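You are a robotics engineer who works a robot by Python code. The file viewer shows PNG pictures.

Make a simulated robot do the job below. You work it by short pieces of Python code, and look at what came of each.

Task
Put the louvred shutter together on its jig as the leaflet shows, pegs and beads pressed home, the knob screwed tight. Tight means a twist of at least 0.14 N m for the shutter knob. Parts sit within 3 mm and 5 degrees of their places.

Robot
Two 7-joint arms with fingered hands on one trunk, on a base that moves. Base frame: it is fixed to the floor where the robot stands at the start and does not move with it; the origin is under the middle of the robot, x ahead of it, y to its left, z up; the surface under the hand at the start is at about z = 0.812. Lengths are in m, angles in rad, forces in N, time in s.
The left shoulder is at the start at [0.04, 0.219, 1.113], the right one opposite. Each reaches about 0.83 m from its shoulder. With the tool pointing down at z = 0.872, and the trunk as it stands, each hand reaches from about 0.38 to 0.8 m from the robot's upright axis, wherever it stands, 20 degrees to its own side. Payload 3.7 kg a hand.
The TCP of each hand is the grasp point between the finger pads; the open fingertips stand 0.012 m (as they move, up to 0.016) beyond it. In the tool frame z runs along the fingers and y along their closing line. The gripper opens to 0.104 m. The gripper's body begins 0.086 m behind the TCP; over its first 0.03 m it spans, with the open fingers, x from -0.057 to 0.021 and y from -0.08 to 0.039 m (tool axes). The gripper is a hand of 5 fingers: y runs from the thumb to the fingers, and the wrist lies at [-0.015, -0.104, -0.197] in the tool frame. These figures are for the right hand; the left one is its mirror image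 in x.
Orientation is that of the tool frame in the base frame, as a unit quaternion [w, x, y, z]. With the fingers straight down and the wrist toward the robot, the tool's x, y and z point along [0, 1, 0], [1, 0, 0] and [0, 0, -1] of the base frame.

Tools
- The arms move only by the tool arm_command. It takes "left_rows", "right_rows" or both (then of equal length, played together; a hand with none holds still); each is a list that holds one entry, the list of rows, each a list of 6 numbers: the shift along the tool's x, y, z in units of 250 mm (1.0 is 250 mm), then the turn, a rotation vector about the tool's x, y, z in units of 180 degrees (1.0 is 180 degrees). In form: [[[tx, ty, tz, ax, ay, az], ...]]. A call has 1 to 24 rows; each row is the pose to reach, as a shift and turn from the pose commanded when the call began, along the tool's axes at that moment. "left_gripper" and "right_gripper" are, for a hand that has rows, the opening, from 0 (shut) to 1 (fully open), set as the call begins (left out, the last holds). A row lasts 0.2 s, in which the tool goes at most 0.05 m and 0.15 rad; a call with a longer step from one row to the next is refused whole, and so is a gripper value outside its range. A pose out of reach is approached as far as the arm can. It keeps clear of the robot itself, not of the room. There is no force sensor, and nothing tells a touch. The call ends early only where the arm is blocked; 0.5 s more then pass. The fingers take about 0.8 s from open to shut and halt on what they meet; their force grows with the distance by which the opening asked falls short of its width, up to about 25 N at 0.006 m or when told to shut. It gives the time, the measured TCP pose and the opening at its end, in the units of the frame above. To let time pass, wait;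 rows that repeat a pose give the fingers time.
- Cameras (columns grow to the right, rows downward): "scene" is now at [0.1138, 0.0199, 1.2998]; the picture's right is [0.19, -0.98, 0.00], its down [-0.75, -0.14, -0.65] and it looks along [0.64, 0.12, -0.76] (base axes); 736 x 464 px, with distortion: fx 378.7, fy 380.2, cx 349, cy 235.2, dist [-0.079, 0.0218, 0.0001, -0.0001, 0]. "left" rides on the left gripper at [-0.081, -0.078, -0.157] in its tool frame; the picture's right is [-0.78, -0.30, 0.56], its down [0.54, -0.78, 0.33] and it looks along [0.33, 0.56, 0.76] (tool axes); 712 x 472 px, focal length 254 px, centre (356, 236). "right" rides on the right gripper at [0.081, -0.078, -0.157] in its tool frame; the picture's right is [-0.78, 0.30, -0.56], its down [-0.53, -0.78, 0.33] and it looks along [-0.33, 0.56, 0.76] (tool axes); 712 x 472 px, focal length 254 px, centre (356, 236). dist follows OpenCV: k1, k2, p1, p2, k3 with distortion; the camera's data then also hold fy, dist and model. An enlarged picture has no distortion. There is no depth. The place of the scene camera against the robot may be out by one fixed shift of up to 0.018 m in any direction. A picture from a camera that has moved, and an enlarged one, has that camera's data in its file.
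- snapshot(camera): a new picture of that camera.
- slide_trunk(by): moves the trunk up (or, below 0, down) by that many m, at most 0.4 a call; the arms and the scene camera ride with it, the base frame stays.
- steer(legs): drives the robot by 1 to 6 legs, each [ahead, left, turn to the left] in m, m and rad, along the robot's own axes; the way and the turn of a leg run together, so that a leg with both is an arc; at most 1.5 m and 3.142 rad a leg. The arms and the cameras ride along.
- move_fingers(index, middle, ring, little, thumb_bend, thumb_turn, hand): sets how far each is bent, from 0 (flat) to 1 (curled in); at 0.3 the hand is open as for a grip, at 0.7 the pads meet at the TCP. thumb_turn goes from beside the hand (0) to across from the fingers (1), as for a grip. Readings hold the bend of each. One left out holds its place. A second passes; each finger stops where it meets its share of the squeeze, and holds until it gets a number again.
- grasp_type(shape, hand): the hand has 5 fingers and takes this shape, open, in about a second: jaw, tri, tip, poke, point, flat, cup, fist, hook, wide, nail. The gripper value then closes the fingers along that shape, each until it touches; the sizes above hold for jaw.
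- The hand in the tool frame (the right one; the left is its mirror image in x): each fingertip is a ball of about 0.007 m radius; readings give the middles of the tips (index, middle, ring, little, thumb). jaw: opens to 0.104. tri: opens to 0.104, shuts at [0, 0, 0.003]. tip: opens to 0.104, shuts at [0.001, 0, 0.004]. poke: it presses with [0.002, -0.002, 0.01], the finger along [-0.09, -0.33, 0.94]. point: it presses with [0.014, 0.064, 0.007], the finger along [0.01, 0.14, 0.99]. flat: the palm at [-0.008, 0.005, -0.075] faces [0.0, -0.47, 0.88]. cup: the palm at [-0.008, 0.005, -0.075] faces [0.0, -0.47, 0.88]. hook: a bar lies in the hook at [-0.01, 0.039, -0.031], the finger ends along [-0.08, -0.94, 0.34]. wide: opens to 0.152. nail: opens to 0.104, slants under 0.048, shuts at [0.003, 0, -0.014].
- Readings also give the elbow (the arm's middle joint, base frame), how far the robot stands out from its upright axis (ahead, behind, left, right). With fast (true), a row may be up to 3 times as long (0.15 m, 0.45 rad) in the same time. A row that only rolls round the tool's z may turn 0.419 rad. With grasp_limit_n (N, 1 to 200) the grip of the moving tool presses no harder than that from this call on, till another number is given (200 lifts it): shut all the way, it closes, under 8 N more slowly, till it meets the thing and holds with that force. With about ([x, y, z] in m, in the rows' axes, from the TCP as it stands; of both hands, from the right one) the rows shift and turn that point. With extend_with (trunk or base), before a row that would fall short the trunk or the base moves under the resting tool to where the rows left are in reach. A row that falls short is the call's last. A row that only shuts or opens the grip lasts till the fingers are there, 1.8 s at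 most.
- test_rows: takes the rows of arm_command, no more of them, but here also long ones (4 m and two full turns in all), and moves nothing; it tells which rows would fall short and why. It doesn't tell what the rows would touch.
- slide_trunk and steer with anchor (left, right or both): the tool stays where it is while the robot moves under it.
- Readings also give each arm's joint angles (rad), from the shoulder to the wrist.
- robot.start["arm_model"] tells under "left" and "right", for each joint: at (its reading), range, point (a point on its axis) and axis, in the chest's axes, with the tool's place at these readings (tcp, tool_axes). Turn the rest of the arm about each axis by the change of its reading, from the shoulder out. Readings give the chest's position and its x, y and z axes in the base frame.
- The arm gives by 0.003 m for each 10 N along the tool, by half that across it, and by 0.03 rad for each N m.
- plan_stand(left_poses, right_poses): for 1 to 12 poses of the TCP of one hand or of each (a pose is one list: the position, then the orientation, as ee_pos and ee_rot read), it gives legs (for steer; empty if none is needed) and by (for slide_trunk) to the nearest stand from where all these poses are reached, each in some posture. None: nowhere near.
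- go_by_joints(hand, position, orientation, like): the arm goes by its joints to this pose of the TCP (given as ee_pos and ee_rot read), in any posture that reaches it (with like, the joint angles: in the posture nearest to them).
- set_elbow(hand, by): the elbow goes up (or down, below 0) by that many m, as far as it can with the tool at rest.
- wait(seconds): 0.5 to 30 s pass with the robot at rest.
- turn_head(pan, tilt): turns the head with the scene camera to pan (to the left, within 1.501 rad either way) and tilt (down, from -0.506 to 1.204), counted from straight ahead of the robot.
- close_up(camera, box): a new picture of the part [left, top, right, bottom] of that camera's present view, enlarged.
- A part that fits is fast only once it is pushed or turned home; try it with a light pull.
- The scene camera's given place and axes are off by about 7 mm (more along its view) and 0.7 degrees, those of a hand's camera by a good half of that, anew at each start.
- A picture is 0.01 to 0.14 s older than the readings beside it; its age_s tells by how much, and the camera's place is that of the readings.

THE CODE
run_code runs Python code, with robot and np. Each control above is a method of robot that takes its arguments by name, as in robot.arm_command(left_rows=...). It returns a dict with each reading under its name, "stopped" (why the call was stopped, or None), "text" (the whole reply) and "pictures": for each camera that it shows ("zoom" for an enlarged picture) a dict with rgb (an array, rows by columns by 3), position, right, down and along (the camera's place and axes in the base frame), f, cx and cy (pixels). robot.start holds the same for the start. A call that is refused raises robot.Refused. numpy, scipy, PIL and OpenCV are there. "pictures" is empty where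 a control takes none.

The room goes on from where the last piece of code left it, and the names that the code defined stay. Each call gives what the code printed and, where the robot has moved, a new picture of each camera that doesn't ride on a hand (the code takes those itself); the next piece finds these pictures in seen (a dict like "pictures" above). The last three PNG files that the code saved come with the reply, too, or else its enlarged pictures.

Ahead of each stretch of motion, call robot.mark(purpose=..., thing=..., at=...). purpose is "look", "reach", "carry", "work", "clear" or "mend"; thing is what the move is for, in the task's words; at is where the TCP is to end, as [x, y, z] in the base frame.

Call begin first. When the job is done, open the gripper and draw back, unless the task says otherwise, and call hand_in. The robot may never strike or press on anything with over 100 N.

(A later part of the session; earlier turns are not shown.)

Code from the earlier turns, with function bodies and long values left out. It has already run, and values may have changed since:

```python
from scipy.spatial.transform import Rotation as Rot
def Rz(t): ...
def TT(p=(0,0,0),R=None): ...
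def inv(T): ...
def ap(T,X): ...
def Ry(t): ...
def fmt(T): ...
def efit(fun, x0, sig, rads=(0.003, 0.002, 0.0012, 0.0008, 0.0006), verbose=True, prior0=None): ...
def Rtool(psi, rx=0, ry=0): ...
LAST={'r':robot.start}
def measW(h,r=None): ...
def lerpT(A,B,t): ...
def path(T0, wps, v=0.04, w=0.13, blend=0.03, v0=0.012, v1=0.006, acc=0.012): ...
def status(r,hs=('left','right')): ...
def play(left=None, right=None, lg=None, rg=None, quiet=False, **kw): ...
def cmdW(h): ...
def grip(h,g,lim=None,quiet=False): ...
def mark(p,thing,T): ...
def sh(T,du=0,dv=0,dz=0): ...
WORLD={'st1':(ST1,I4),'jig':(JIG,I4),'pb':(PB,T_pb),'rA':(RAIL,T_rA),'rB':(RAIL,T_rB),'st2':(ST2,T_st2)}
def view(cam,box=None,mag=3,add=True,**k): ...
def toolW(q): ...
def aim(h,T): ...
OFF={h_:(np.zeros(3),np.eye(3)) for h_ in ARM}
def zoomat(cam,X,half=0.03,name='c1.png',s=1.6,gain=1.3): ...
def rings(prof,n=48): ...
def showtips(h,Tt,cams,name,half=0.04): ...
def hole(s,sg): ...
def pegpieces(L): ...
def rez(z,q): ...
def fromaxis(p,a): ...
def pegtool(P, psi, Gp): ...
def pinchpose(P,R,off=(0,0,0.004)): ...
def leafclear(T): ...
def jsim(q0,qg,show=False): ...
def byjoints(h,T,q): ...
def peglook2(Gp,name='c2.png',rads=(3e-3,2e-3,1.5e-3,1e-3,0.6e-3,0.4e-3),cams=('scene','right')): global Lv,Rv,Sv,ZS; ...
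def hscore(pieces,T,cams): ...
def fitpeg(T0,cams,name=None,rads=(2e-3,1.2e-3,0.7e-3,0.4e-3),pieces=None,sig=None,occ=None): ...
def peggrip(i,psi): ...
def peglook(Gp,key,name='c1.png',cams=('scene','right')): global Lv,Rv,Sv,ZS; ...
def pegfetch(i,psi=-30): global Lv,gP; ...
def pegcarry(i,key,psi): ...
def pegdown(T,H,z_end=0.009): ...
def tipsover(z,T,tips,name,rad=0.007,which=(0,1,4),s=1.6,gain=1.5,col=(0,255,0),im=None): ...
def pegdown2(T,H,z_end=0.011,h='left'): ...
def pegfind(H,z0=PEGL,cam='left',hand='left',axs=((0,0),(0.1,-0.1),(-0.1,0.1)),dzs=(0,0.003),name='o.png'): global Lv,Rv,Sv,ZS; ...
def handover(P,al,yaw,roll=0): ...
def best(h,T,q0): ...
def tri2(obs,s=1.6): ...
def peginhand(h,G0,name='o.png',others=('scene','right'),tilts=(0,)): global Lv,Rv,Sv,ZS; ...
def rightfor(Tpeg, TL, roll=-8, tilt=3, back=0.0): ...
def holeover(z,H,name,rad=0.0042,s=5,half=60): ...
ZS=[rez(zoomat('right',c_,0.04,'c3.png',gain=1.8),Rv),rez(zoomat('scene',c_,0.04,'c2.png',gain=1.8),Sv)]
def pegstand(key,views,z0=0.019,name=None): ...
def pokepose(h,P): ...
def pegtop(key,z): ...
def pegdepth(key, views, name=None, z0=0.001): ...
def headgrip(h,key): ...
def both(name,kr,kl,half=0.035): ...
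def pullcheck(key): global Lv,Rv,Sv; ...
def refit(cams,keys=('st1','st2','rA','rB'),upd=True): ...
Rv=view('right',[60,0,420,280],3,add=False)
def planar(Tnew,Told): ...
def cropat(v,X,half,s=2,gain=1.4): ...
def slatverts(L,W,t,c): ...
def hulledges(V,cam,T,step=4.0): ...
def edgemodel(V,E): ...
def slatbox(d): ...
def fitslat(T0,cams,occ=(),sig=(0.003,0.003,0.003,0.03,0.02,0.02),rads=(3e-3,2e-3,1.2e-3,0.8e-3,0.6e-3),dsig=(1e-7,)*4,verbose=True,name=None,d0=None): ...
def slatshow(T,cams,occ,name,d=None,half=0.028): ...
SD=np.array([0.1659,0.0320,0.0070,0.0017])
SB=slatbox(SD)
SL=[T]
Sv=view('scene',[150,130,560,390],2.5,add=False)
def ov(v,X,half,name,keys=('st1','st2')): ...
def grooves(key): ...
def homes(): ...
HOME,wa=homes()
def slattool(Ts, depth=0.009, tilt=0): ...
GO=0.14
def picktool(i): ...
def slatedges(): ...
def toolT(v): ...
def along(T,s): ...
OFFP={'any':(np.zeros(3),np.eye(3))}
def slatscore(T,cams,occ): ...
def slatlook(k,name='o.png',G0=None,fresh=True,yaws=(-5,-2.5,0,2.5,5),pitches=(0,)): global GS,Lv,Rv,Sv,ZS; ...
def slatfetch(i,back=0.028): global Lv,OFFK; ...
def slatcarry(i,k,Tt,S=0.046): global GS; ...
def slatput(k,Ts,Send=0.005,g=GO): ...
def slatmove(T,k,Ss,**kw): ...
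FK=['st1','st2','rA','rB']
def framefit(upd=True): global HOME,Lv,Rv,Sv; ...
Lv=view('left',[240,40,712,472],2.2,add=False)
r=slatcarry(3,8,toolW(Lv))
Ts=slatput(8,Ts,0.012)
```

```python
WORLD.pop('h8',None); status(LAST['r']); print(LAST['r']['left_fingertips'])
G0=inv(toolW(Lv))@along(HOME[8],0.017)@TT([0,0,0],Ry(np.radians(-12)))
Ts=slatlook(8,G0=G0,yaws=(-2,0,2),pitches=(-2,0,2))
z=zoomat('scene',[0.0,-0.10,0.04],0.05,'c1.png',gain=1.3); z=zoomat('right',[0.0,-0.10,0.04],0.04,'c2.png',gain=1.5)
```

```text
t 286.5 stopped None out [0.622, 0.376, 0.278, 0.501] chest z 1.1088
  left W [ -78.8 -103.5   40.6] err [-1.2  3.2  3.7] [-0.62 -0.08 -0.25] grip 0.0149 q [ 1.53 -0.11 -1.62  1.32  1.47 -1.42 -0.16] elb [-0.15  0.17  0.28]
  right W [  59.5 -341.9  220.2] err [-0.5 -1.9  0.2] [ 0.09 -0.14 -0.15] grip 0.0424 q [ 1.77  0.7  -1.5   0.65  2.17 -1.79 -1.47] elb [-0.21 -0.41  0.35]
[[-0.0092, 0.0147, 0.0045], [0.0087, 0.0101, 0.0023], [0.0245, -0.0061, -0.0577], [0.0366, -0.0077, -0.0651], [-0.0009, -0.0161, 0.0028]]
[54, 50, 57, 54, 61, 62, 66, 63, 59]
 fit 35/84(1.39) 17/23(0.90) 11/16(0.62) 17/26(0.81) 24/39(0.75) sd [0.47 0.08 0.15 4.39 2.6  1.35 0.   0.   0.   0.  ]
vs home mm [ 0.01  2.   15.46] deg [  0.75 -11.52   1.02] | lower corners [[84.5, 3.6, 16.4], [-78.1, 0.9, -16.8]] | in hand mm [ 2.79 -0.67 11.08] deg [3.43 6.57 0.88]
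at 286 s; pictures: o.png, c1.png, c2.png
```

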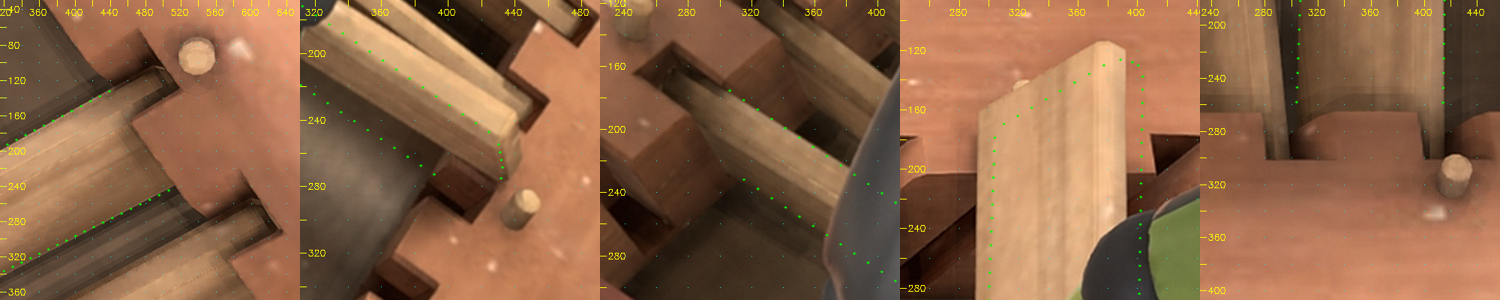

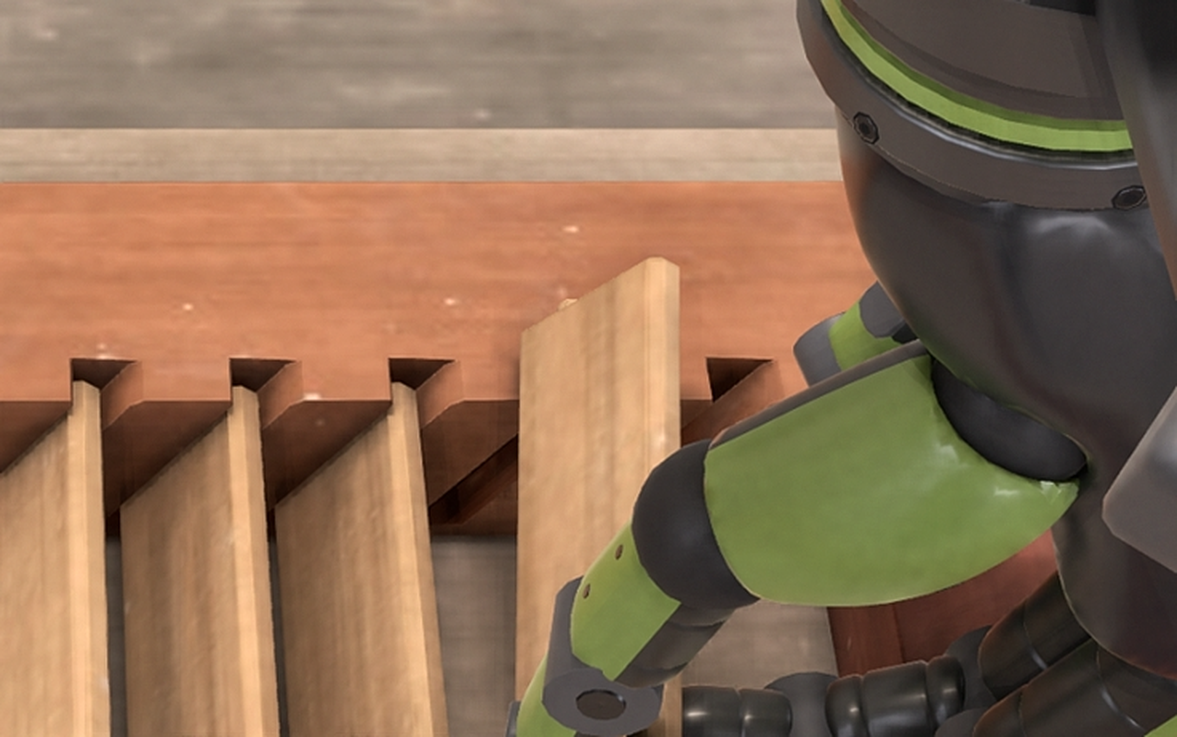

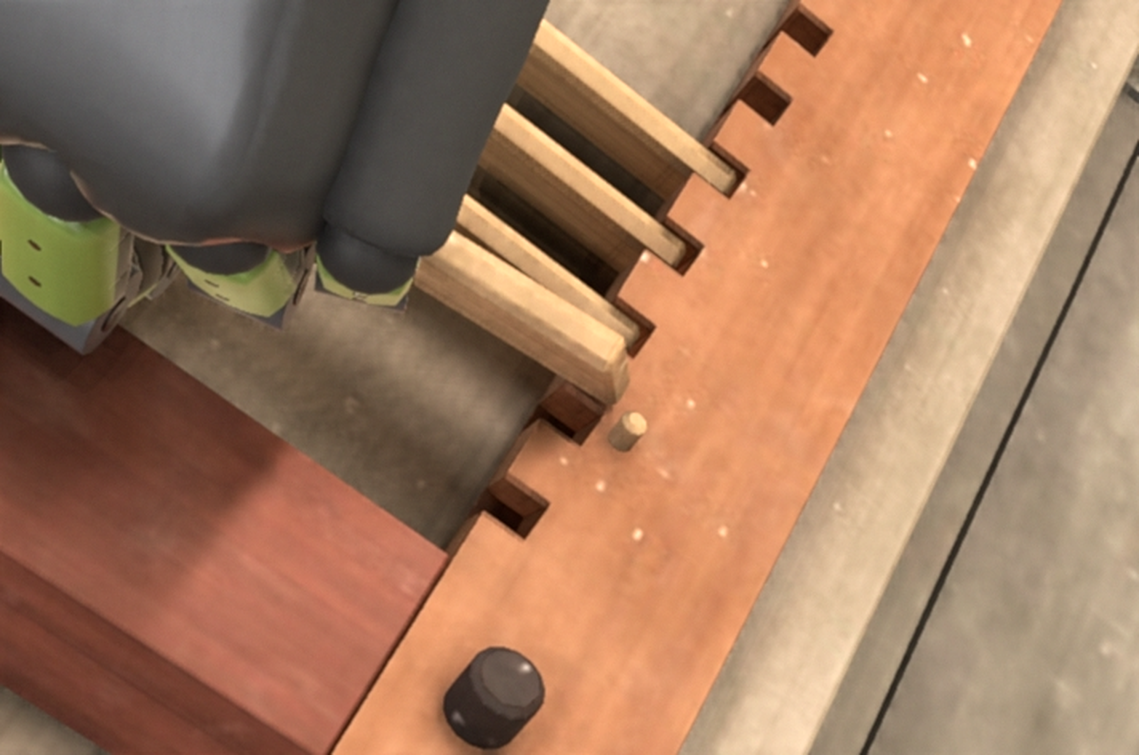

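```python
G0=inv(toolW(Lv))@HOME[8]@TT([0,0.003,0.018],Rz(np.radians(2.5))@Ry(np.radians(-13)))
Ts=slatlook(8,G0=G0,yaws=(-1,0.5,2),pitches=(-1,1)); print(fmt(inv(HOME[8])@toolT(Lv)), fmt(inv(HOME[8])@cmdW('left')))
framefit(upd=False)
```

```text
[209, 209, 208, 209, 209, 209]
 fit 86/87(0.17) 28/31(0.11) 15/15(0.14) 48/53(0.31) 47/49(0.10) sd [0.18 0.05 0.07 2.29 1.3  0.75 0.   0.   0.   0.  ]
vs home mm [ 0.59  4.29 16.15] deg [  0.51 -11.89   2.98] | lower corners [[85.0, 8.7, 17.6], [-77.2, 0.3, -16.6]] | in hand mm [ 3.56 -2.95 10.33] deg [ 3.24  6.96 -1.07]
mm [-2.12  2.68 26.37] deg [177.02   2.46   7.75] mm [-1.82 -2.64 25.6 ] deg [177.67   2.87   7.46]
frame moved [-0.01 -0.14] -0.206
at 286 s; pictures: o.png
```

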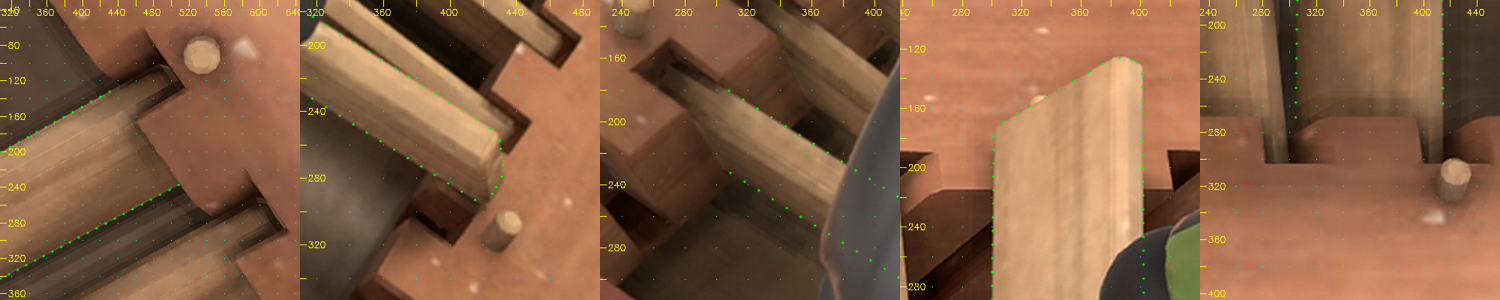

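```python
framefit(); OFF['left']=OFFP['any']
Gd=TT([0.0017,-0.0015,0.0105],Rot.from_rotvec(np.radians([2.0,0,0])).as_matrix()@Rtool(-90).T); Td=Ts@inv(Gd); C=cmdW('left')
mark('mend','slat',Td)
r=play(left=[lerpT(C,aim('left',Td),0.6),aim('left',Td)],lg=0.11); print(r['left_fingertips'])
r=grip('left',0.0,lim=12); print(r['left_fingertips'])
Ts=slatlook(8,G0=Gd,yaws=(-1.5,0,1.5),pitches=(0,))
```

```text
frame moved [-0.01 -0.14] -0.207
mm [-0.85  0.78  0.74] deg [ 0.   -0.2   0.01]
["left joints allow a turn about the tool's z of: [0.873, -1.571]"]
t 287.5 stopped None out [0.622, 0.374, 0.275, 0.501] chest z 1.1098
  left W [ -77.8 -100.6   42.4] err [0.2 1.4 0.9] [ 0.15 -0.05  0.03] grip 0.0108 q [ 1.52 -0.09 -1.62  1.44  1.33 -1.44 -0.11] elb [-0.15  0.17  0.28]
[[-0.0091, 0.013, 0.0045], [0.0089, 0.0143, 0.0039], [0.0248, -0.0063, -0.0551], [0.0361, -0.0081, -0.0616], [0.0, -0.0145, 0.0034]]
["left joints allow a turn about the tool's z of: [0.873, -1.571]"]
t 288.8 stopped None out [0.623, 0.374, 0.275, 0.502] chest z 1.1098
  left W [ -77.5 -100.9   42.1] err [0.5 1.2 0.6] [0.04 0.04 0.16] grip 0.0003 q [ 1.52 -0.09 -1.62  1.43  1.33 -1.44 -0.1 ] elb [-0.15  0.17  0.28]
[[-0.0104, 0.0077, 0.0053], [0.0096, 0.0084, 0.0036], [0.0248, -0.0072, -0.0606], [0.0362, -0.0082, -0.0658], [0.0, -0.0092, 0.0025]]
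[118, 202, 202]
 fit 77/78(0.21) 34/39(0.16) 13/14(0.32) 60/60(0.18) 44/48(0.26) sd [0.16 0.05 0.08 2.38 1.52 0.97 0.   0.   0.   0.  ]
vs home mm [ 1.48  6.22 14.91] deg [  0.4  -10.84   4.76] | lower corners [[85.7, 13.2, 14.8], [-76.8, -0.3, -16.4]] | in hand mm [ 2.59 -1.5  10.99] deg [ 2.01 -1.06 -1.56]
at 289 s; pictures: scene, o.png
```

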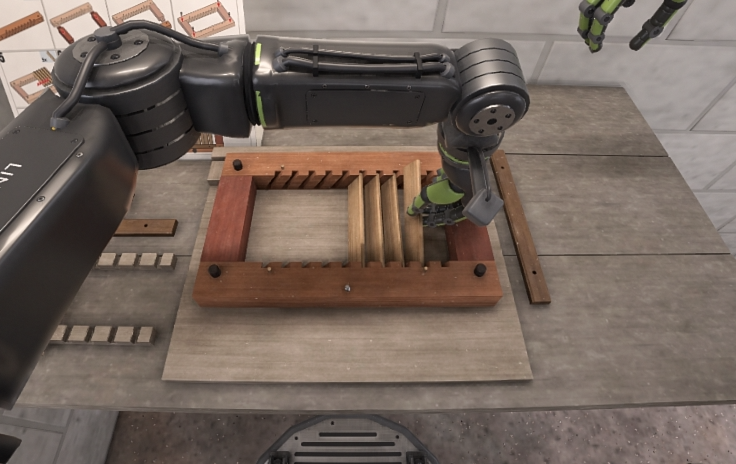

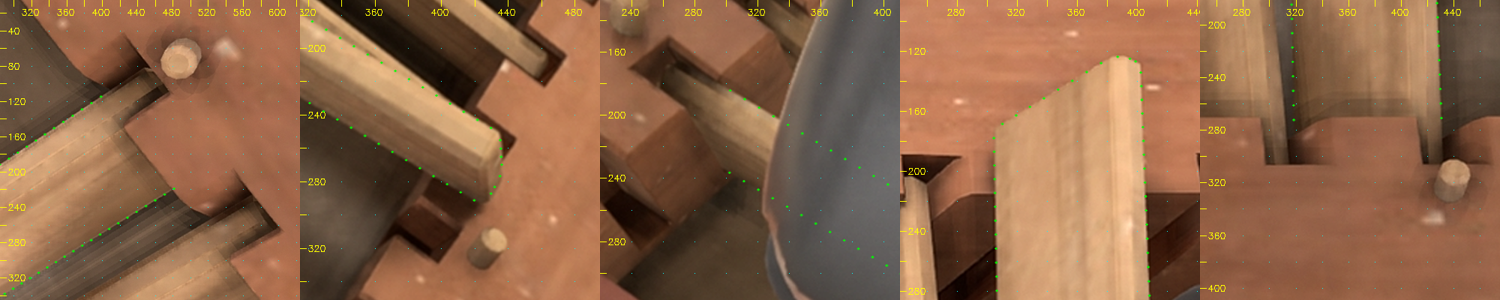

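```python
def sp(k,x,y,s,pitch=0,yaw=0): return HOME[k]@TT(np.array([x,y,s])*1e-3,Rz(np.radians(yaw))@Ry(np.radians(pitch)))
def slatpath(T,poses,**kw):
    Gc=inv(T)@cmdW('left'); return play(left=[P@Gc for P in poses],**kw)
mark('mend','slat',sp(8,0,0,45)@inv(GS))
r=slatpath(Ts,[sp(8,1.5,5,17.5,-11,3.8),sp(8,1.5,3,22,-11,2.2),sp(8,1.5,0.5,29,-9,0.4),sp(8,1,0,36,-5),sp(8,0.5,0,42,-1.5),sp(8,-0.5,0,45,1.5)]); print(r['left_fingertips'])
Ts=slatlook(8,yaws=(-2,0,2),pitches=(-2,2))
```

```text
["left joints allow a turn about the tool's z of: [0.524, -1.571]"]
t 290.5 stopped None out [0.623, 0.374, 0.28, 0.501] chest z 1.1098
  left W [ -79.  -124.6   62.8] err [-1.5 -0.2 -0.4] [-0.03  0.13 -0.01] grip 0.0002 q [ 1.5  -0.2  -1.51  1.12  1.52 -1.54 -0.27] elb [-0.15  0.14  0.28]
[[-0.0088, 0.0083, 0.0054], [0.0096, 0.0084, 0.0036], [0.0241, -0.0047, -0.0668], [0.0359, -0.0063, -0.0696], [0.001, -0.0097, 0.0033]]
[232, 232, 150, 150, 94, 47]
 fit 90/105(0.13) 24/27(0.29) 42/46(0.19) 55/56(0.32) 50/66(0.27) sd [0.11 0.04 0.06 2.12 1.   0.66 0.   0.   0.   0.  ]
vs home mm [-0.74 -0.64 44.84] deg [ 1.28  1.23 -2.75] | lower corners [[81.8, -4.2, 27.0], [-84.0, 3.7, 30.7]] | in hand mm [ 2.57 -1.77 10.98] deg [ 3.33 -0.76  1.04]
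at 290 s; pictures: scene, o.png
```

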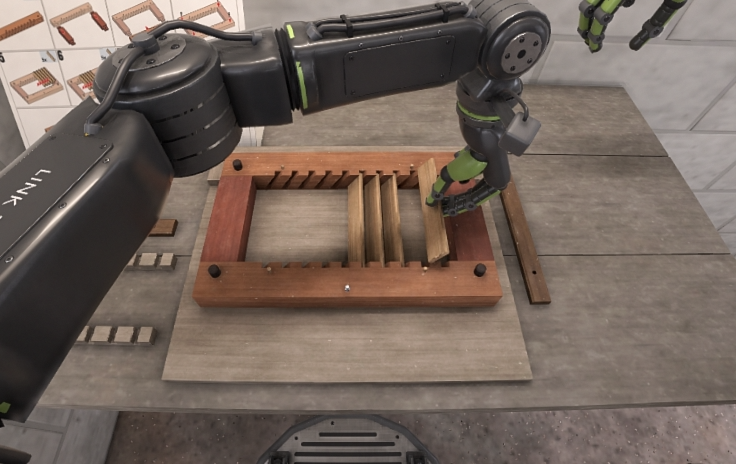

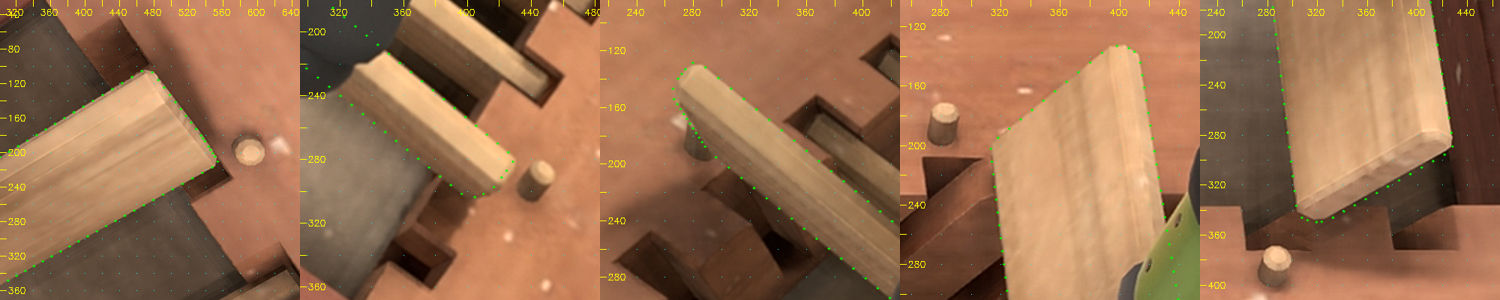

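```python
def corners(k,T): return ap(inv(HOME[k])@T,[[0.083,0,-0.016],[-0.083,0,-0.016]])*1000
def good(T): s=slatscore(T,ZS,list(WORLD.values())); return s
def slatin(k,Ts,Send):
    mark('work','slat',along(HOME[k],Send*1e-3)@inv(GS))
    for it in range(3):
        r=slatpath(Ts,[sp(k,-1.5,0,44,2.3),sp(k,-1.5,0,42,2.3)] if it==0 else [sp(k,-1.5,0,42,2.3)],quiet=True); Ts=slatlook(k,yaws=(0,),name='c1.png')
        if good(Ts)<150: Ts=slatlook(k,yaws=(-2,0,2),pitches=(-2,0,2),name='c1.png',fresh=False)
        assert good(Ts)>150,'poor fit'
        c=corners(k,Ts)
        if 78.5<c[0,0]<83 and np.abs(c[:,1]).max()<2.6 and c[1,2]-c[0,2]>3.5: break
    else: raise RuntimeError('not aligned')
    ps=[sp(k,-1.5,0,39,2.3),sp(k,-1.2,0,36,2.3),sp(k,1.8,0,35,2.3),sp(k,1.6,0,31.5,2.0)]
    ps+=[sp(k,x,0,s,p) for x,s,p in ((1.0,27,1.0),(0.5,20,0),(0.3,12,0)) if s>Send+2.5]+[sp(k,0.5,0,Send,0.5 if Send>24 else 0)]
    r=slatpath(Ts,ps); G1=GS; Ts=slatlook(k,yaws=(0,),name='c2.png')
    if good(Ts)<130: Ts=slatlook(k,G0=G1,yaws=(-2,0,2),pitches=(-9,-6,-3,3,6,9),name='c2.png',fresh=False)
    c=corners(k,Ts); assert good(Ts)>130 and c[:,2].max()<Send-16+4.5 and c[:,2].max()<17.5 and np.abs(c[:,1]).max()<2,'not in'
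    return Ts
def slatrelease(k,g=GO):
    mark('clear','slat',cmdW('left')@TT([0,0,-0.03])); G1=GS
    r=grip('left',g); print(r['left_fingertips']); Ts=slatlook(k,G0=inv(toolW(Lv))@along(HOME[k],0.0),yaws=(0,))
    if good(Ts)<130: Ts=slatlook(k,G0=G1,yaws=(0,),pitches=(-6,-3,0,3,6),fresh=False); return Ts,False
    ok=abs((inv(HOME[k])@Ts)[2,3])<0.0012
    if ok: WORLD['h%d'%k]=(SB,HOME[k])
    return Ts,ok
Ts=slatin(8,Ts,20)
Ts,ok=slatrelease(8,0.12); print(ok)
```

```text
[249]
 fit 85/91(0.23) 26/27(0.27) 47/49(0.19) 53/56(0.32) 69/69(0.24) sd [0.08 0.04 0.06 2.11 0.95 0.65 0.   0.   0.   0.  ]
vs home mm [-0.86  0.4  42.38] deg [-0.07  2.23  0.06] | lower corners [[81.5, 0.5, 23.2], [-84.4, 0.3, 29.6]] | in hand mm [ 3.05 -1.79 10.96] deg [ 3.3  -0.7   1.05]
["left joints allow a turn about the tool's z of: [0.698, -1.571]"]
t 292.8 stopped None out [0.623, 0.374, 0.277, 0.501] chest z 1.1098
  left W [ -77.2 -109.4   41.8] err [-0.   0.2 -1. ] [-0.03  0.05 -0.04] grip 0.0002 q [ 1.47 -0.12 -1.54  1.25  1.46 -1.48 -0.19] elb [-0.15  0.16  0.27]
[211]
 fit 85/87(0.35) 21/23(0.19) 33/34(0.09) 50/50(0.11) 47/52(0.23) sd [0.1  0.04 0.06 2.23 1.07 0.71 0.   0.   0.   0.  ]
vs home mm [ 0.02 -0.12 19.98] deg [-0.67  0.09  0.04] | lower corners [[83.0, -0.2, 3.8], [-83.0, -0.4, 4.1]] | in hand mm [ 2.45 -1.75 10.73] deg [ 2.53 -0.67  0.96]
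["left joints allow a turn about the tool's z of: [0.698, -1.571]"]
t 294.1 stopped None out [0.623, 0.374, 0.277, 0.501] chest z 1.1104
  left W [ -76.1 -107.9   44.2] err [1.1 1.8 1.4] [-0.19 -0.08  0.02] grip 0.0117 q [ 1.47 -0.12 -1.54  1.25  1.46 -1.49 -0.19] elb [-0.15  0.16  0.27]
[[-0.0081, 0.0133, 0.0048], [0.009, 0.0115, 0.0032], [0.0243, -0.0058, -0.0581], [0.0357, -0.0077, -0.0634], [-0.0003, -0.0142, 0.0027]]
[65]
 fit 18/29(0.96) 11/12(0.16) 21/21(0.11) 31/40(0.34) 8/13(0.88) sd [2.   0.08 0.13 5.22 2.5  1.32 0.   0.   0.   0.  ]
vs home mm [0.28 1.93 0.93] deg [-0.68 -0.37 -0.03] | lower corners [[83.4, 1.7, -14.5], [-82.6, 1.8, -15.6]] | in hand mm [ 2.25 -2.85 29.69] deg [ 2.55 -0.2   1.15]
[65, 158, 206, 206, 97]
 fit 85/88(0.33) 22/24(0.21) 35/36(0.11) 48/49(0.16) 44/49(0.38) sd [0.13 0.04 0.07 2.29 1.14 0.69 0.   0.   0.   0.  ]
vs home mm [-0.21 -0.06 19.14] deg [-2.7   0.    0.02] | lower corners [[82.8, -0.8, 3.2], [-83.2, -0.8, 3.2]] | in hand mm [ 1.88  0.16 11.62] deg [ 0.53 -0.59  1.08]
False
at 294 s; pictures: scene, c1.png, c2.png, o.png
```

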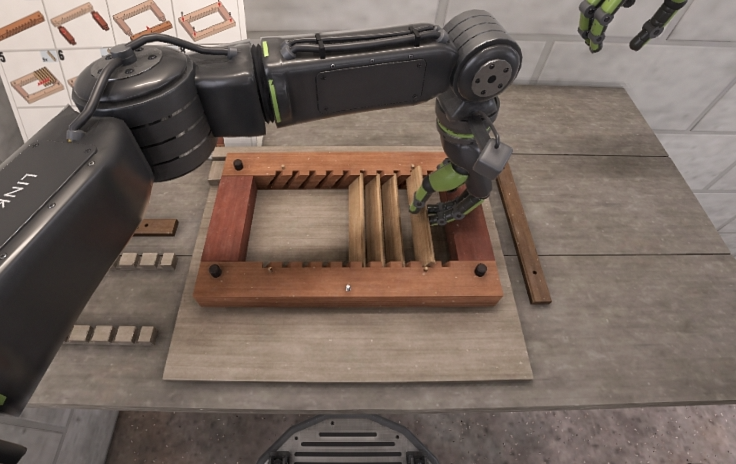

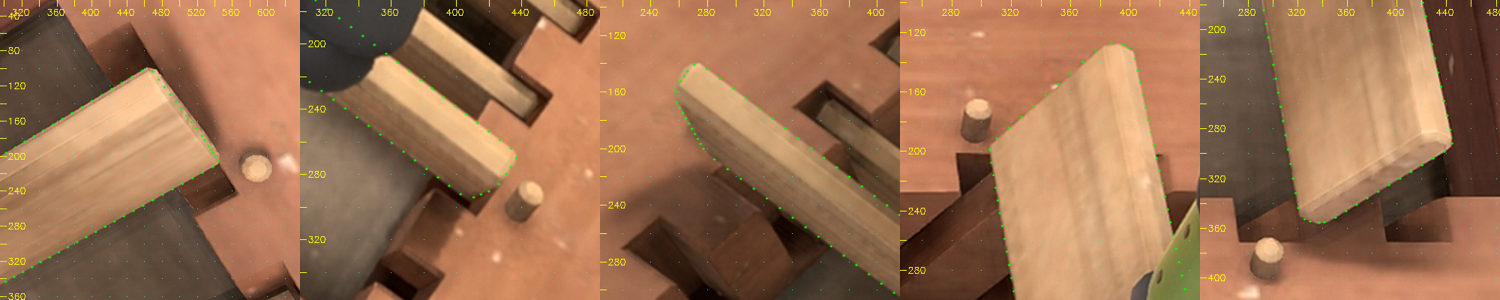

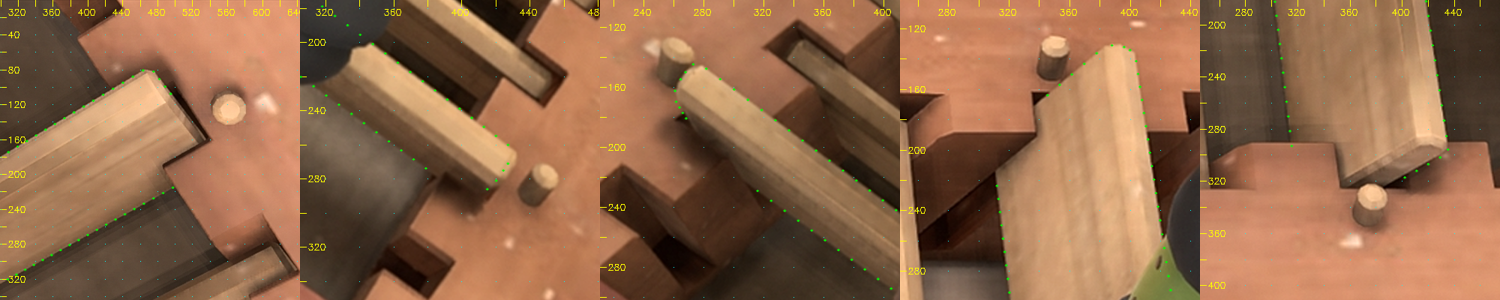

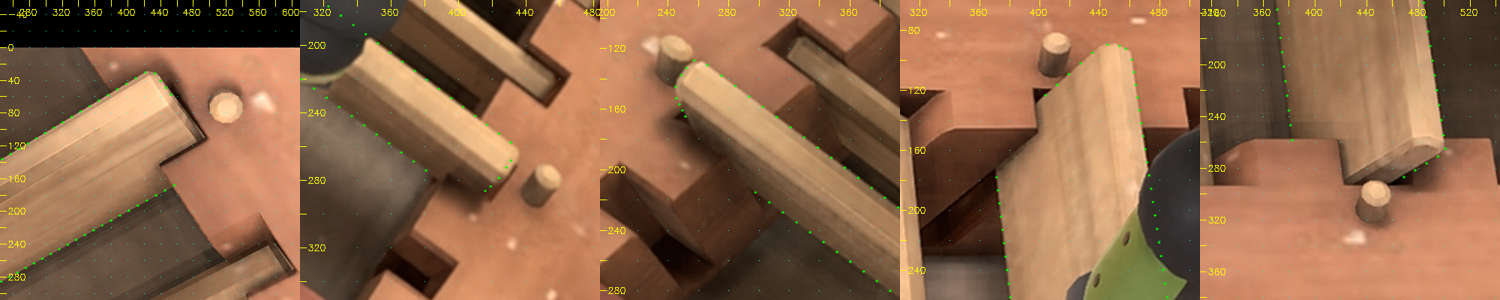

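```python
C=cmdW('left'); mark('clear','slat',C@TT([0,0,-0.02]))
r=play(left=[C@TT([0,0,-z]) for z in (0.005,0.012,0.02)],lg=GO); print(r['left_fingertips'])
Ts=slatlook(8,G0=inv(measW('left'))@HOME[8],yaws=(0,)); print(good(Ts))
```

```text
["left joints allow a turn about the tool's z of: [0.698, -1.571]"]
t 295.2 stopped None out [0.623, 0.374, 0.278, 0.502] chest z 1.1116
  left W [ -78.3 -119.7   60. ] err [-1.   0.5  0.2] [0.1  0.25 0.02] grip 0.0131 q [ 1.5  -0.16 -1.51  1.21  1.48 -1.51 -0.2 ] elb [-0.15  0.15  0.28]
[[-0.0081, 0.0133, 0.0048], [0.0091, 0.0172, 0.005], [0.0252, -0.007, -0.0553], [0.0367, -0.0086, -0.0616], [0.0002, -0.0147, 0.0031]]
[174]
 fit 75/91(0.71) 14/21(0.70) 2/4(1.42) 58/58(0.28) 48/48(0.35) sd [2.   0.07 0.1  2.78 2.03 1.41 0.   0.   0.   0.  ]
vs home mm [-0.11 -0.42 -0.56] deg [ 1.75 -0.37  0.31] | lower corners [[83.0, 0.5, -16.0], [-83.0, -0.4, -17.1]] | in hand mm [ 1.79 -2.56 51.48] deg [ 4.96 -0.22  0.72]
171.8717353034442
at 295 s; pictures: scene, o.png
```

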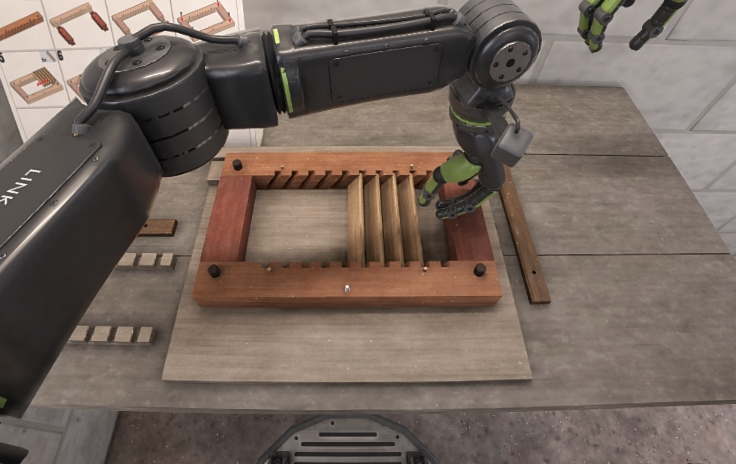

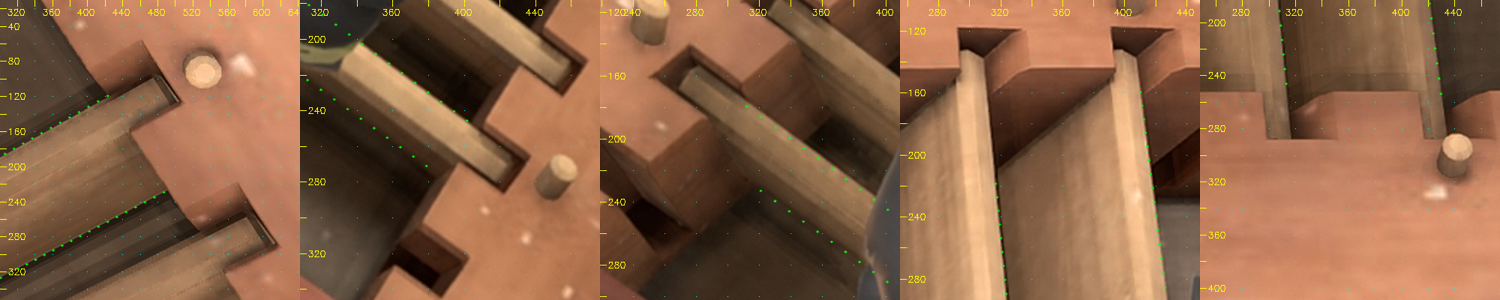

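```python
WORLD['h8']=(SB,HOME[8]); framefit()
DEP=0.0060; GROT=Rot.from_rotvec(np.radians([2.5,-0.5,0])).as_matrix()@Rtool(-90).T
def slatcarry(i,k,Tt):
    global GS
    GS=inv(Tt)@SL[i]; GS=TT([GS[0,3],-0.0018,GS[2,3]],GROT); WORLD.pop('s%d'%i,None); C=cmdW('left'); OFF['left']=OFFP['any']
    tl=lambda T:aim('left',T@inv(GS)); hv=tl(sp(k,-1.5,0,48,2.3)); pre=tl(sp(k,-1.5,0,73,1.5)); up=sh(C,0,0,0.068)
    mark('carry','slat',HOME[k]@inv(GS))
    p=path(C,[(sh(C,0,0,0.022),0.014),(sh(up,0.004,-0.012,0),0.03),(pre,0.047),(hv,0.014)],v=0.047,w=0.14,acc=0.014)
    low=[(ap(T@GS,slatverts(*SD))) for T in p]; lo=min(V[:,2].min() for V in low[:-3] if V[:,1].min()<0.2); print('rows',len(p),'lowest over frame',lo); assert lo>0.052
    return play(left=p)
r=slatfetch(4,back=0.008); z=zoomat('left',measW('left')[:3,3],0.05,'c1.png',gain=1.6)
```

```text
frame moved [ 0.09 -0.39] 0.044
mm [-0.76  0.45  0.74] deg [ 0.   -0.2   0.05]
["left joints allow a turn about the tool's z of: [2.269, -1.047]"]
t 299.5 stopped None out [0.622, 0.374, 0.594, 0.499] chest z 1.1104
  left W [-185.8  391.9   47.2] err [-0.4 -1.   0.3] [-0.22  0.13  0.08] grip 0.0129 q [ 1.05  1.63 -1.25  1.84  2.21 -1.28 -1.52] elb [-0.46  0.54  0.3 ]
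  left patches 140 (0.38) edges 992/1167 (0.42 px) shiftW [-2.78 -0.36  0.72] [-0.02  0.05 -0.05] vs patch only [-0.1  0.1 -0.1  0.1  0.2 -0. ] sd [0.08 0.06 0.05 0.14 0.22 0.14]
off mm [ 0.92 -1.38 24.45] deg [-0.15  0.04  0.13] | reading off mm [ 0.2  -2.9  24.32] deg [-0.22  0.13  0.08]
  offset [-0.3 -0.5 -0.5] [ 0.15 -0.04 -0.13]
["left joints allow a turn about the tool's z of: [2.269, -1.047]"]
t 301.4 stopped None out [0.622, 0.374, 0.594, 0.499] chest z 1.1104
  left W [-187.4  393.6   23. ] err [-1.  -0.7  0.6] [-0.27  0.04  0.21] grip 0.0013 q [ 1.01  1.62 -1.29  1.82  2.2  -1.22 -1.57] elb [-0.45  0.54  0.3 ]
[[-0.009, 0.0069, 0.0053], [0.0087, 0.0082, 0.004], [0.0257, -0.0068, -0.0556], [0.0367, -0.0086, -0.0616], [0.0, -0.0095, 0.0033]]
off mm [-0.75  0.39 -0.8 ] deg [-0.14  0.04  0.15]
at 301 s; pictures: scene, c1.png
```

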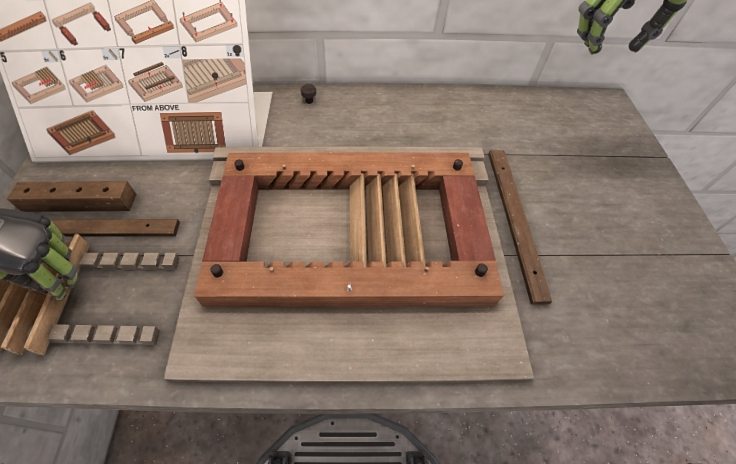

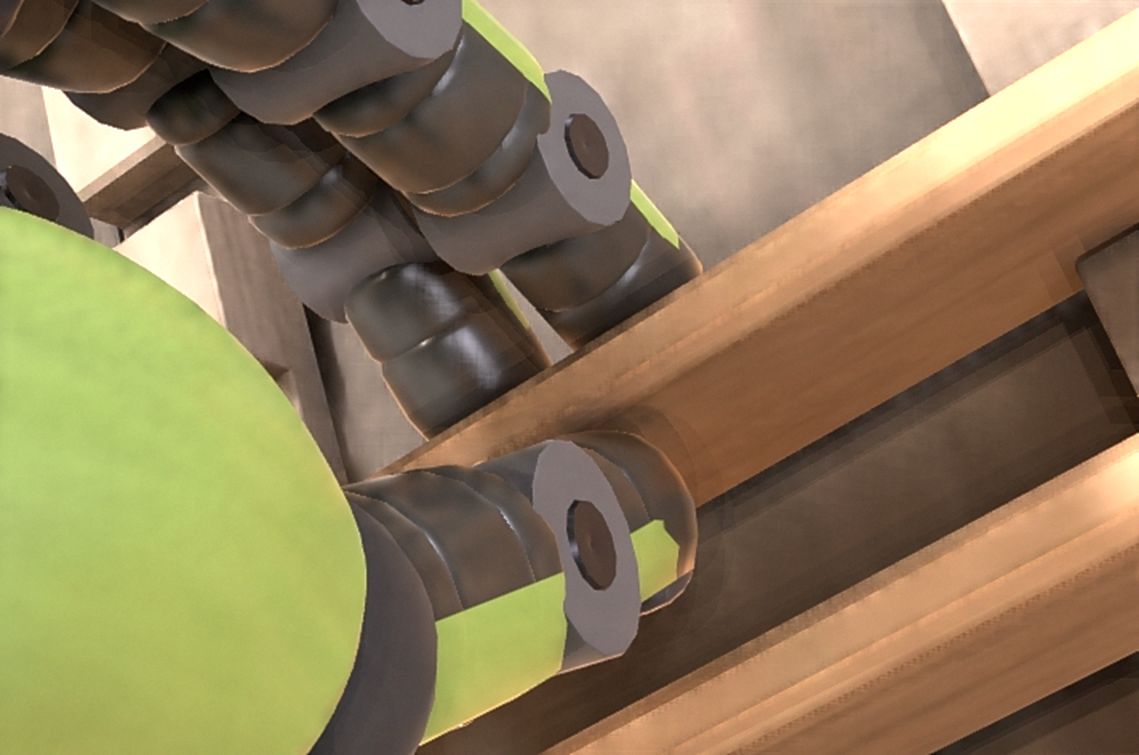

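```python
r=slatcarry(4,9,toolW(Lv)); print(r['left_fingertips']); Ts=slatlook(9,yaws=(-3,0,3),pitches=(-1,1)); print(good(Ts)); assert good(Ts)>150
Ts=slatin(9,Ts,27)
```

```text
rows 18 lowest over frame 0.06072453285006936
["left joints allow a turn about the tool's z of: [0.175, -1.222]"]
t 305.5 stopped None out [0.623, 0.373, 0.284, 0.502] chest z 1.1124
  left W [ -78.5 -154.1   67.3] err [ 0.1 -2.4 -0. ] [ 0.05 -0.22 -0.26] grip 0.0 q [ 1.54 -0.3  -1.56  0.99  1.58 -1.5  -0.27] elb [-0.16  0.11  0.29]
[[-0.0094, 0.0061, 0.005], [0.0082, 0.0081, 0.0033], [0.0245, -0.0037, -0.0665], [0.0367, -0.0049, -0.0716], [0.0, -0.0095, 0.0033]]
[253, 254, 99, 55, 46, 39]
 fit 90/101(0.19) 26/26(0.30) 48/49(0.17) 40/58(0.36) 66/66(0.13) sd [0.07 0.04 0.06 2.02 1.   0.66 0.   0.   0.   0.  ]
vs home mm [-0.09 -0.25 48.82] deg [-1.11 -0.28 -3.26] | lower corners [[82.8, -5.3, 33.3], [-82.9, 4.1, 32.4]] | in hand mm [ 3.68 -2.42 11.91] deg [1.41 1.6  3.22]
252.71012353672535
[251]
 fit 84/92(0.27) 20/20(0.17) 53/54(0.28) 56/59(0.31) 68/68(0.11) sd [0.08 0.05 0.06 2.1  0.98 0.75 0.   0.   0.   0.  ]
vs home mm [-2.1  1.8 40.2] deg [-0.3   2.63  0.14] | lower corners [[80.1, 1.9, 20.4], [-85.7, 1.5, 28.0]] | in hand mm [ 3.42 -2.42 11.89] deg [1.38 1.56 3.27]
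["left joints allow a turn about the tool's z of: [0.349, -1.222]"]
t 308.4 stopped None out [0.623, 0.373, 0.283, 0.501] chest z 1.1124
  left W [ -76.8 -142.    48.1] err [ 0.6 -0.1 -1.7] [ 0.03  0.33 -0.14] grip 0.0 q [ 1.52 -0.27 -1.59  1.03  1.54 -1.49 -0.2 ] elb [-0.16  0.11  0.28]
[224]
 fit 80/87(0.22) 17/18(0.25) 43/44(0.12) 45/53(0.40) 56/56(0.15) sd [0.1  0.05 0.06 2.16 1.12 0.82 0.   0.   0.   0.  ]
vs home mm [ 0.33 -0.4  27.52] deg [ 0.34  0.76 -0.05] | lower corners [[83.1, -0.4, 10.4], [-82.9, -0.2, 12.6]] | in hand mm [ 3.52 -2.54 11.84] deg [1.36 1.62 2.99]
at 308 s; pictures: scene, o.png, c1.png, c2.png
```

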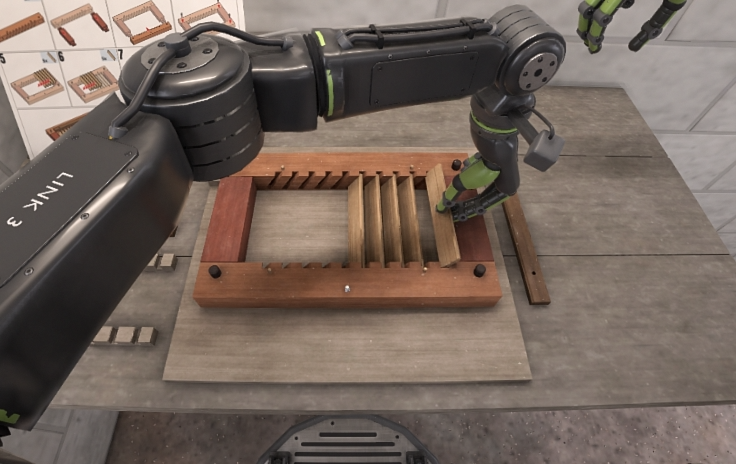

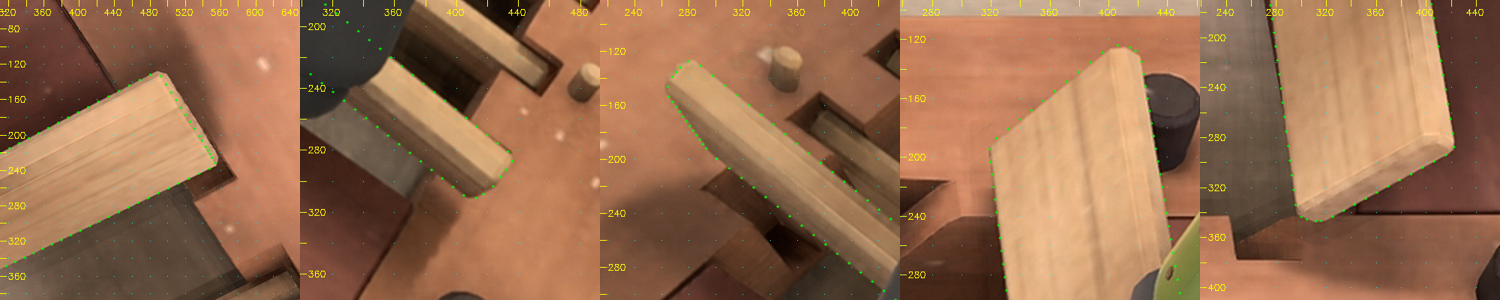

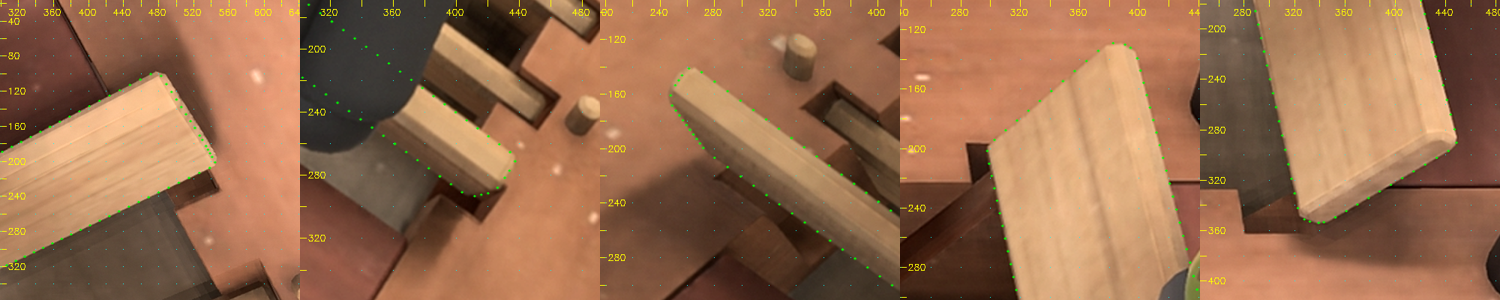

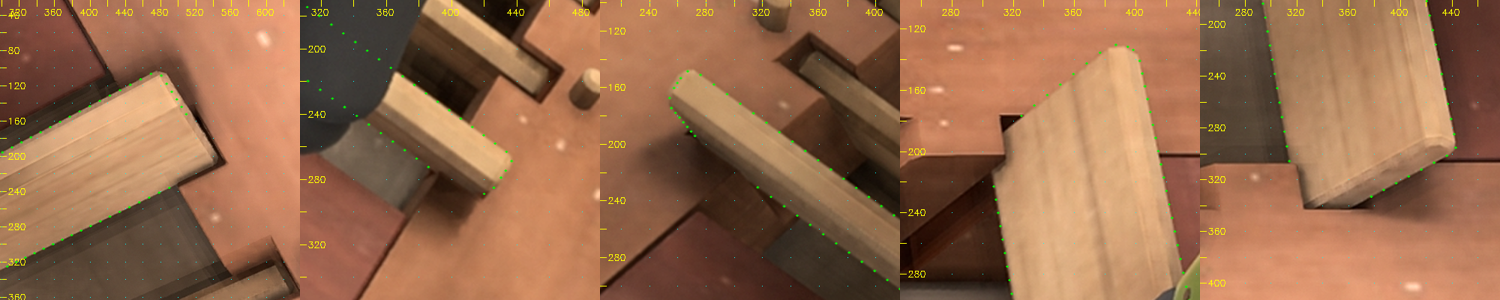

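```python
C=cmdW('left'); G1=GS; mark('clear','slat',C@TT([0,0,-0.02]))
r=play(left=[C@TT([0,-0.0012,0])]*3,lg=0.09); print(r['left_fingertips'])
def slatwhere(k,G1):
    Ts=slatlook(k,G0=inv(measW('left'))@HOME[k],yaws=(0,))
    if good(Ts)>140: return Ts
    Tt=toolW(Lv); best=(0,None)
    for s in np.arange(4,32,4):
        T,_=fitslat(sp(k,0,0,s),ZS,list(WORLD.values()),sig=(0.001,0.001,0.003,0.1,0.04,0.005),rads=(3e-3,2e-3,1.2e-3,0.8e-3),verbose=False); sc=good(T)
        if sc>best[0]: best=(sc,T)
    return slatlook(k,G0=inv(Tt)@best[1],yaws=(0,),fresh=False)
Ts=slatwhere(9,G1); print(good(Ts))
```

```text
["left joints allow a turn about the tool's z of: [0.349, -1.222]"]
t 309.5 stopped None out [0.623, 0.373, 0.283, 0.501] chest z 1.1125
  left W [ -78.  -141.6   50.6] err [-0.6 -0.7  0.2] [0.12 0.   0.11] grip 0.0072 q [ 1.52 -0.26 -1.59  1.04  1.54 -1.49 -0.19] elb [-0.16  0.11  0.28]
[[-0.0082, 0.0118, 0.0053], [0.0074, 0.0105, 0.0032], [0.0245, -0.0037, -0.0665], [0.0367, -0.0049, -0.0716], [-0.0005, -0.0149, 0.0038]]
[167]
 fit 90/91(0.11) 12/12(0.37) 21/21(0.14) 28/29(0.20) 23/23(0.05) sd [2.   0.06 0.09 2.45 1.54 1.02 0.   0.   0.   0.  ]
vs home mm [-0.95 -0.07 -0.44] deg [ 1.12 -0.07 -0.02] | lower corners [[82.1, 0.2, -16.3], [-83.9, 0.3, -16.5]] | in hand mm [ 3.65 -1.66 40.36] deg [2.11 2.1  3.2 ]
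166.14328046519378
at 309 s; pictures: scene, o.png
```

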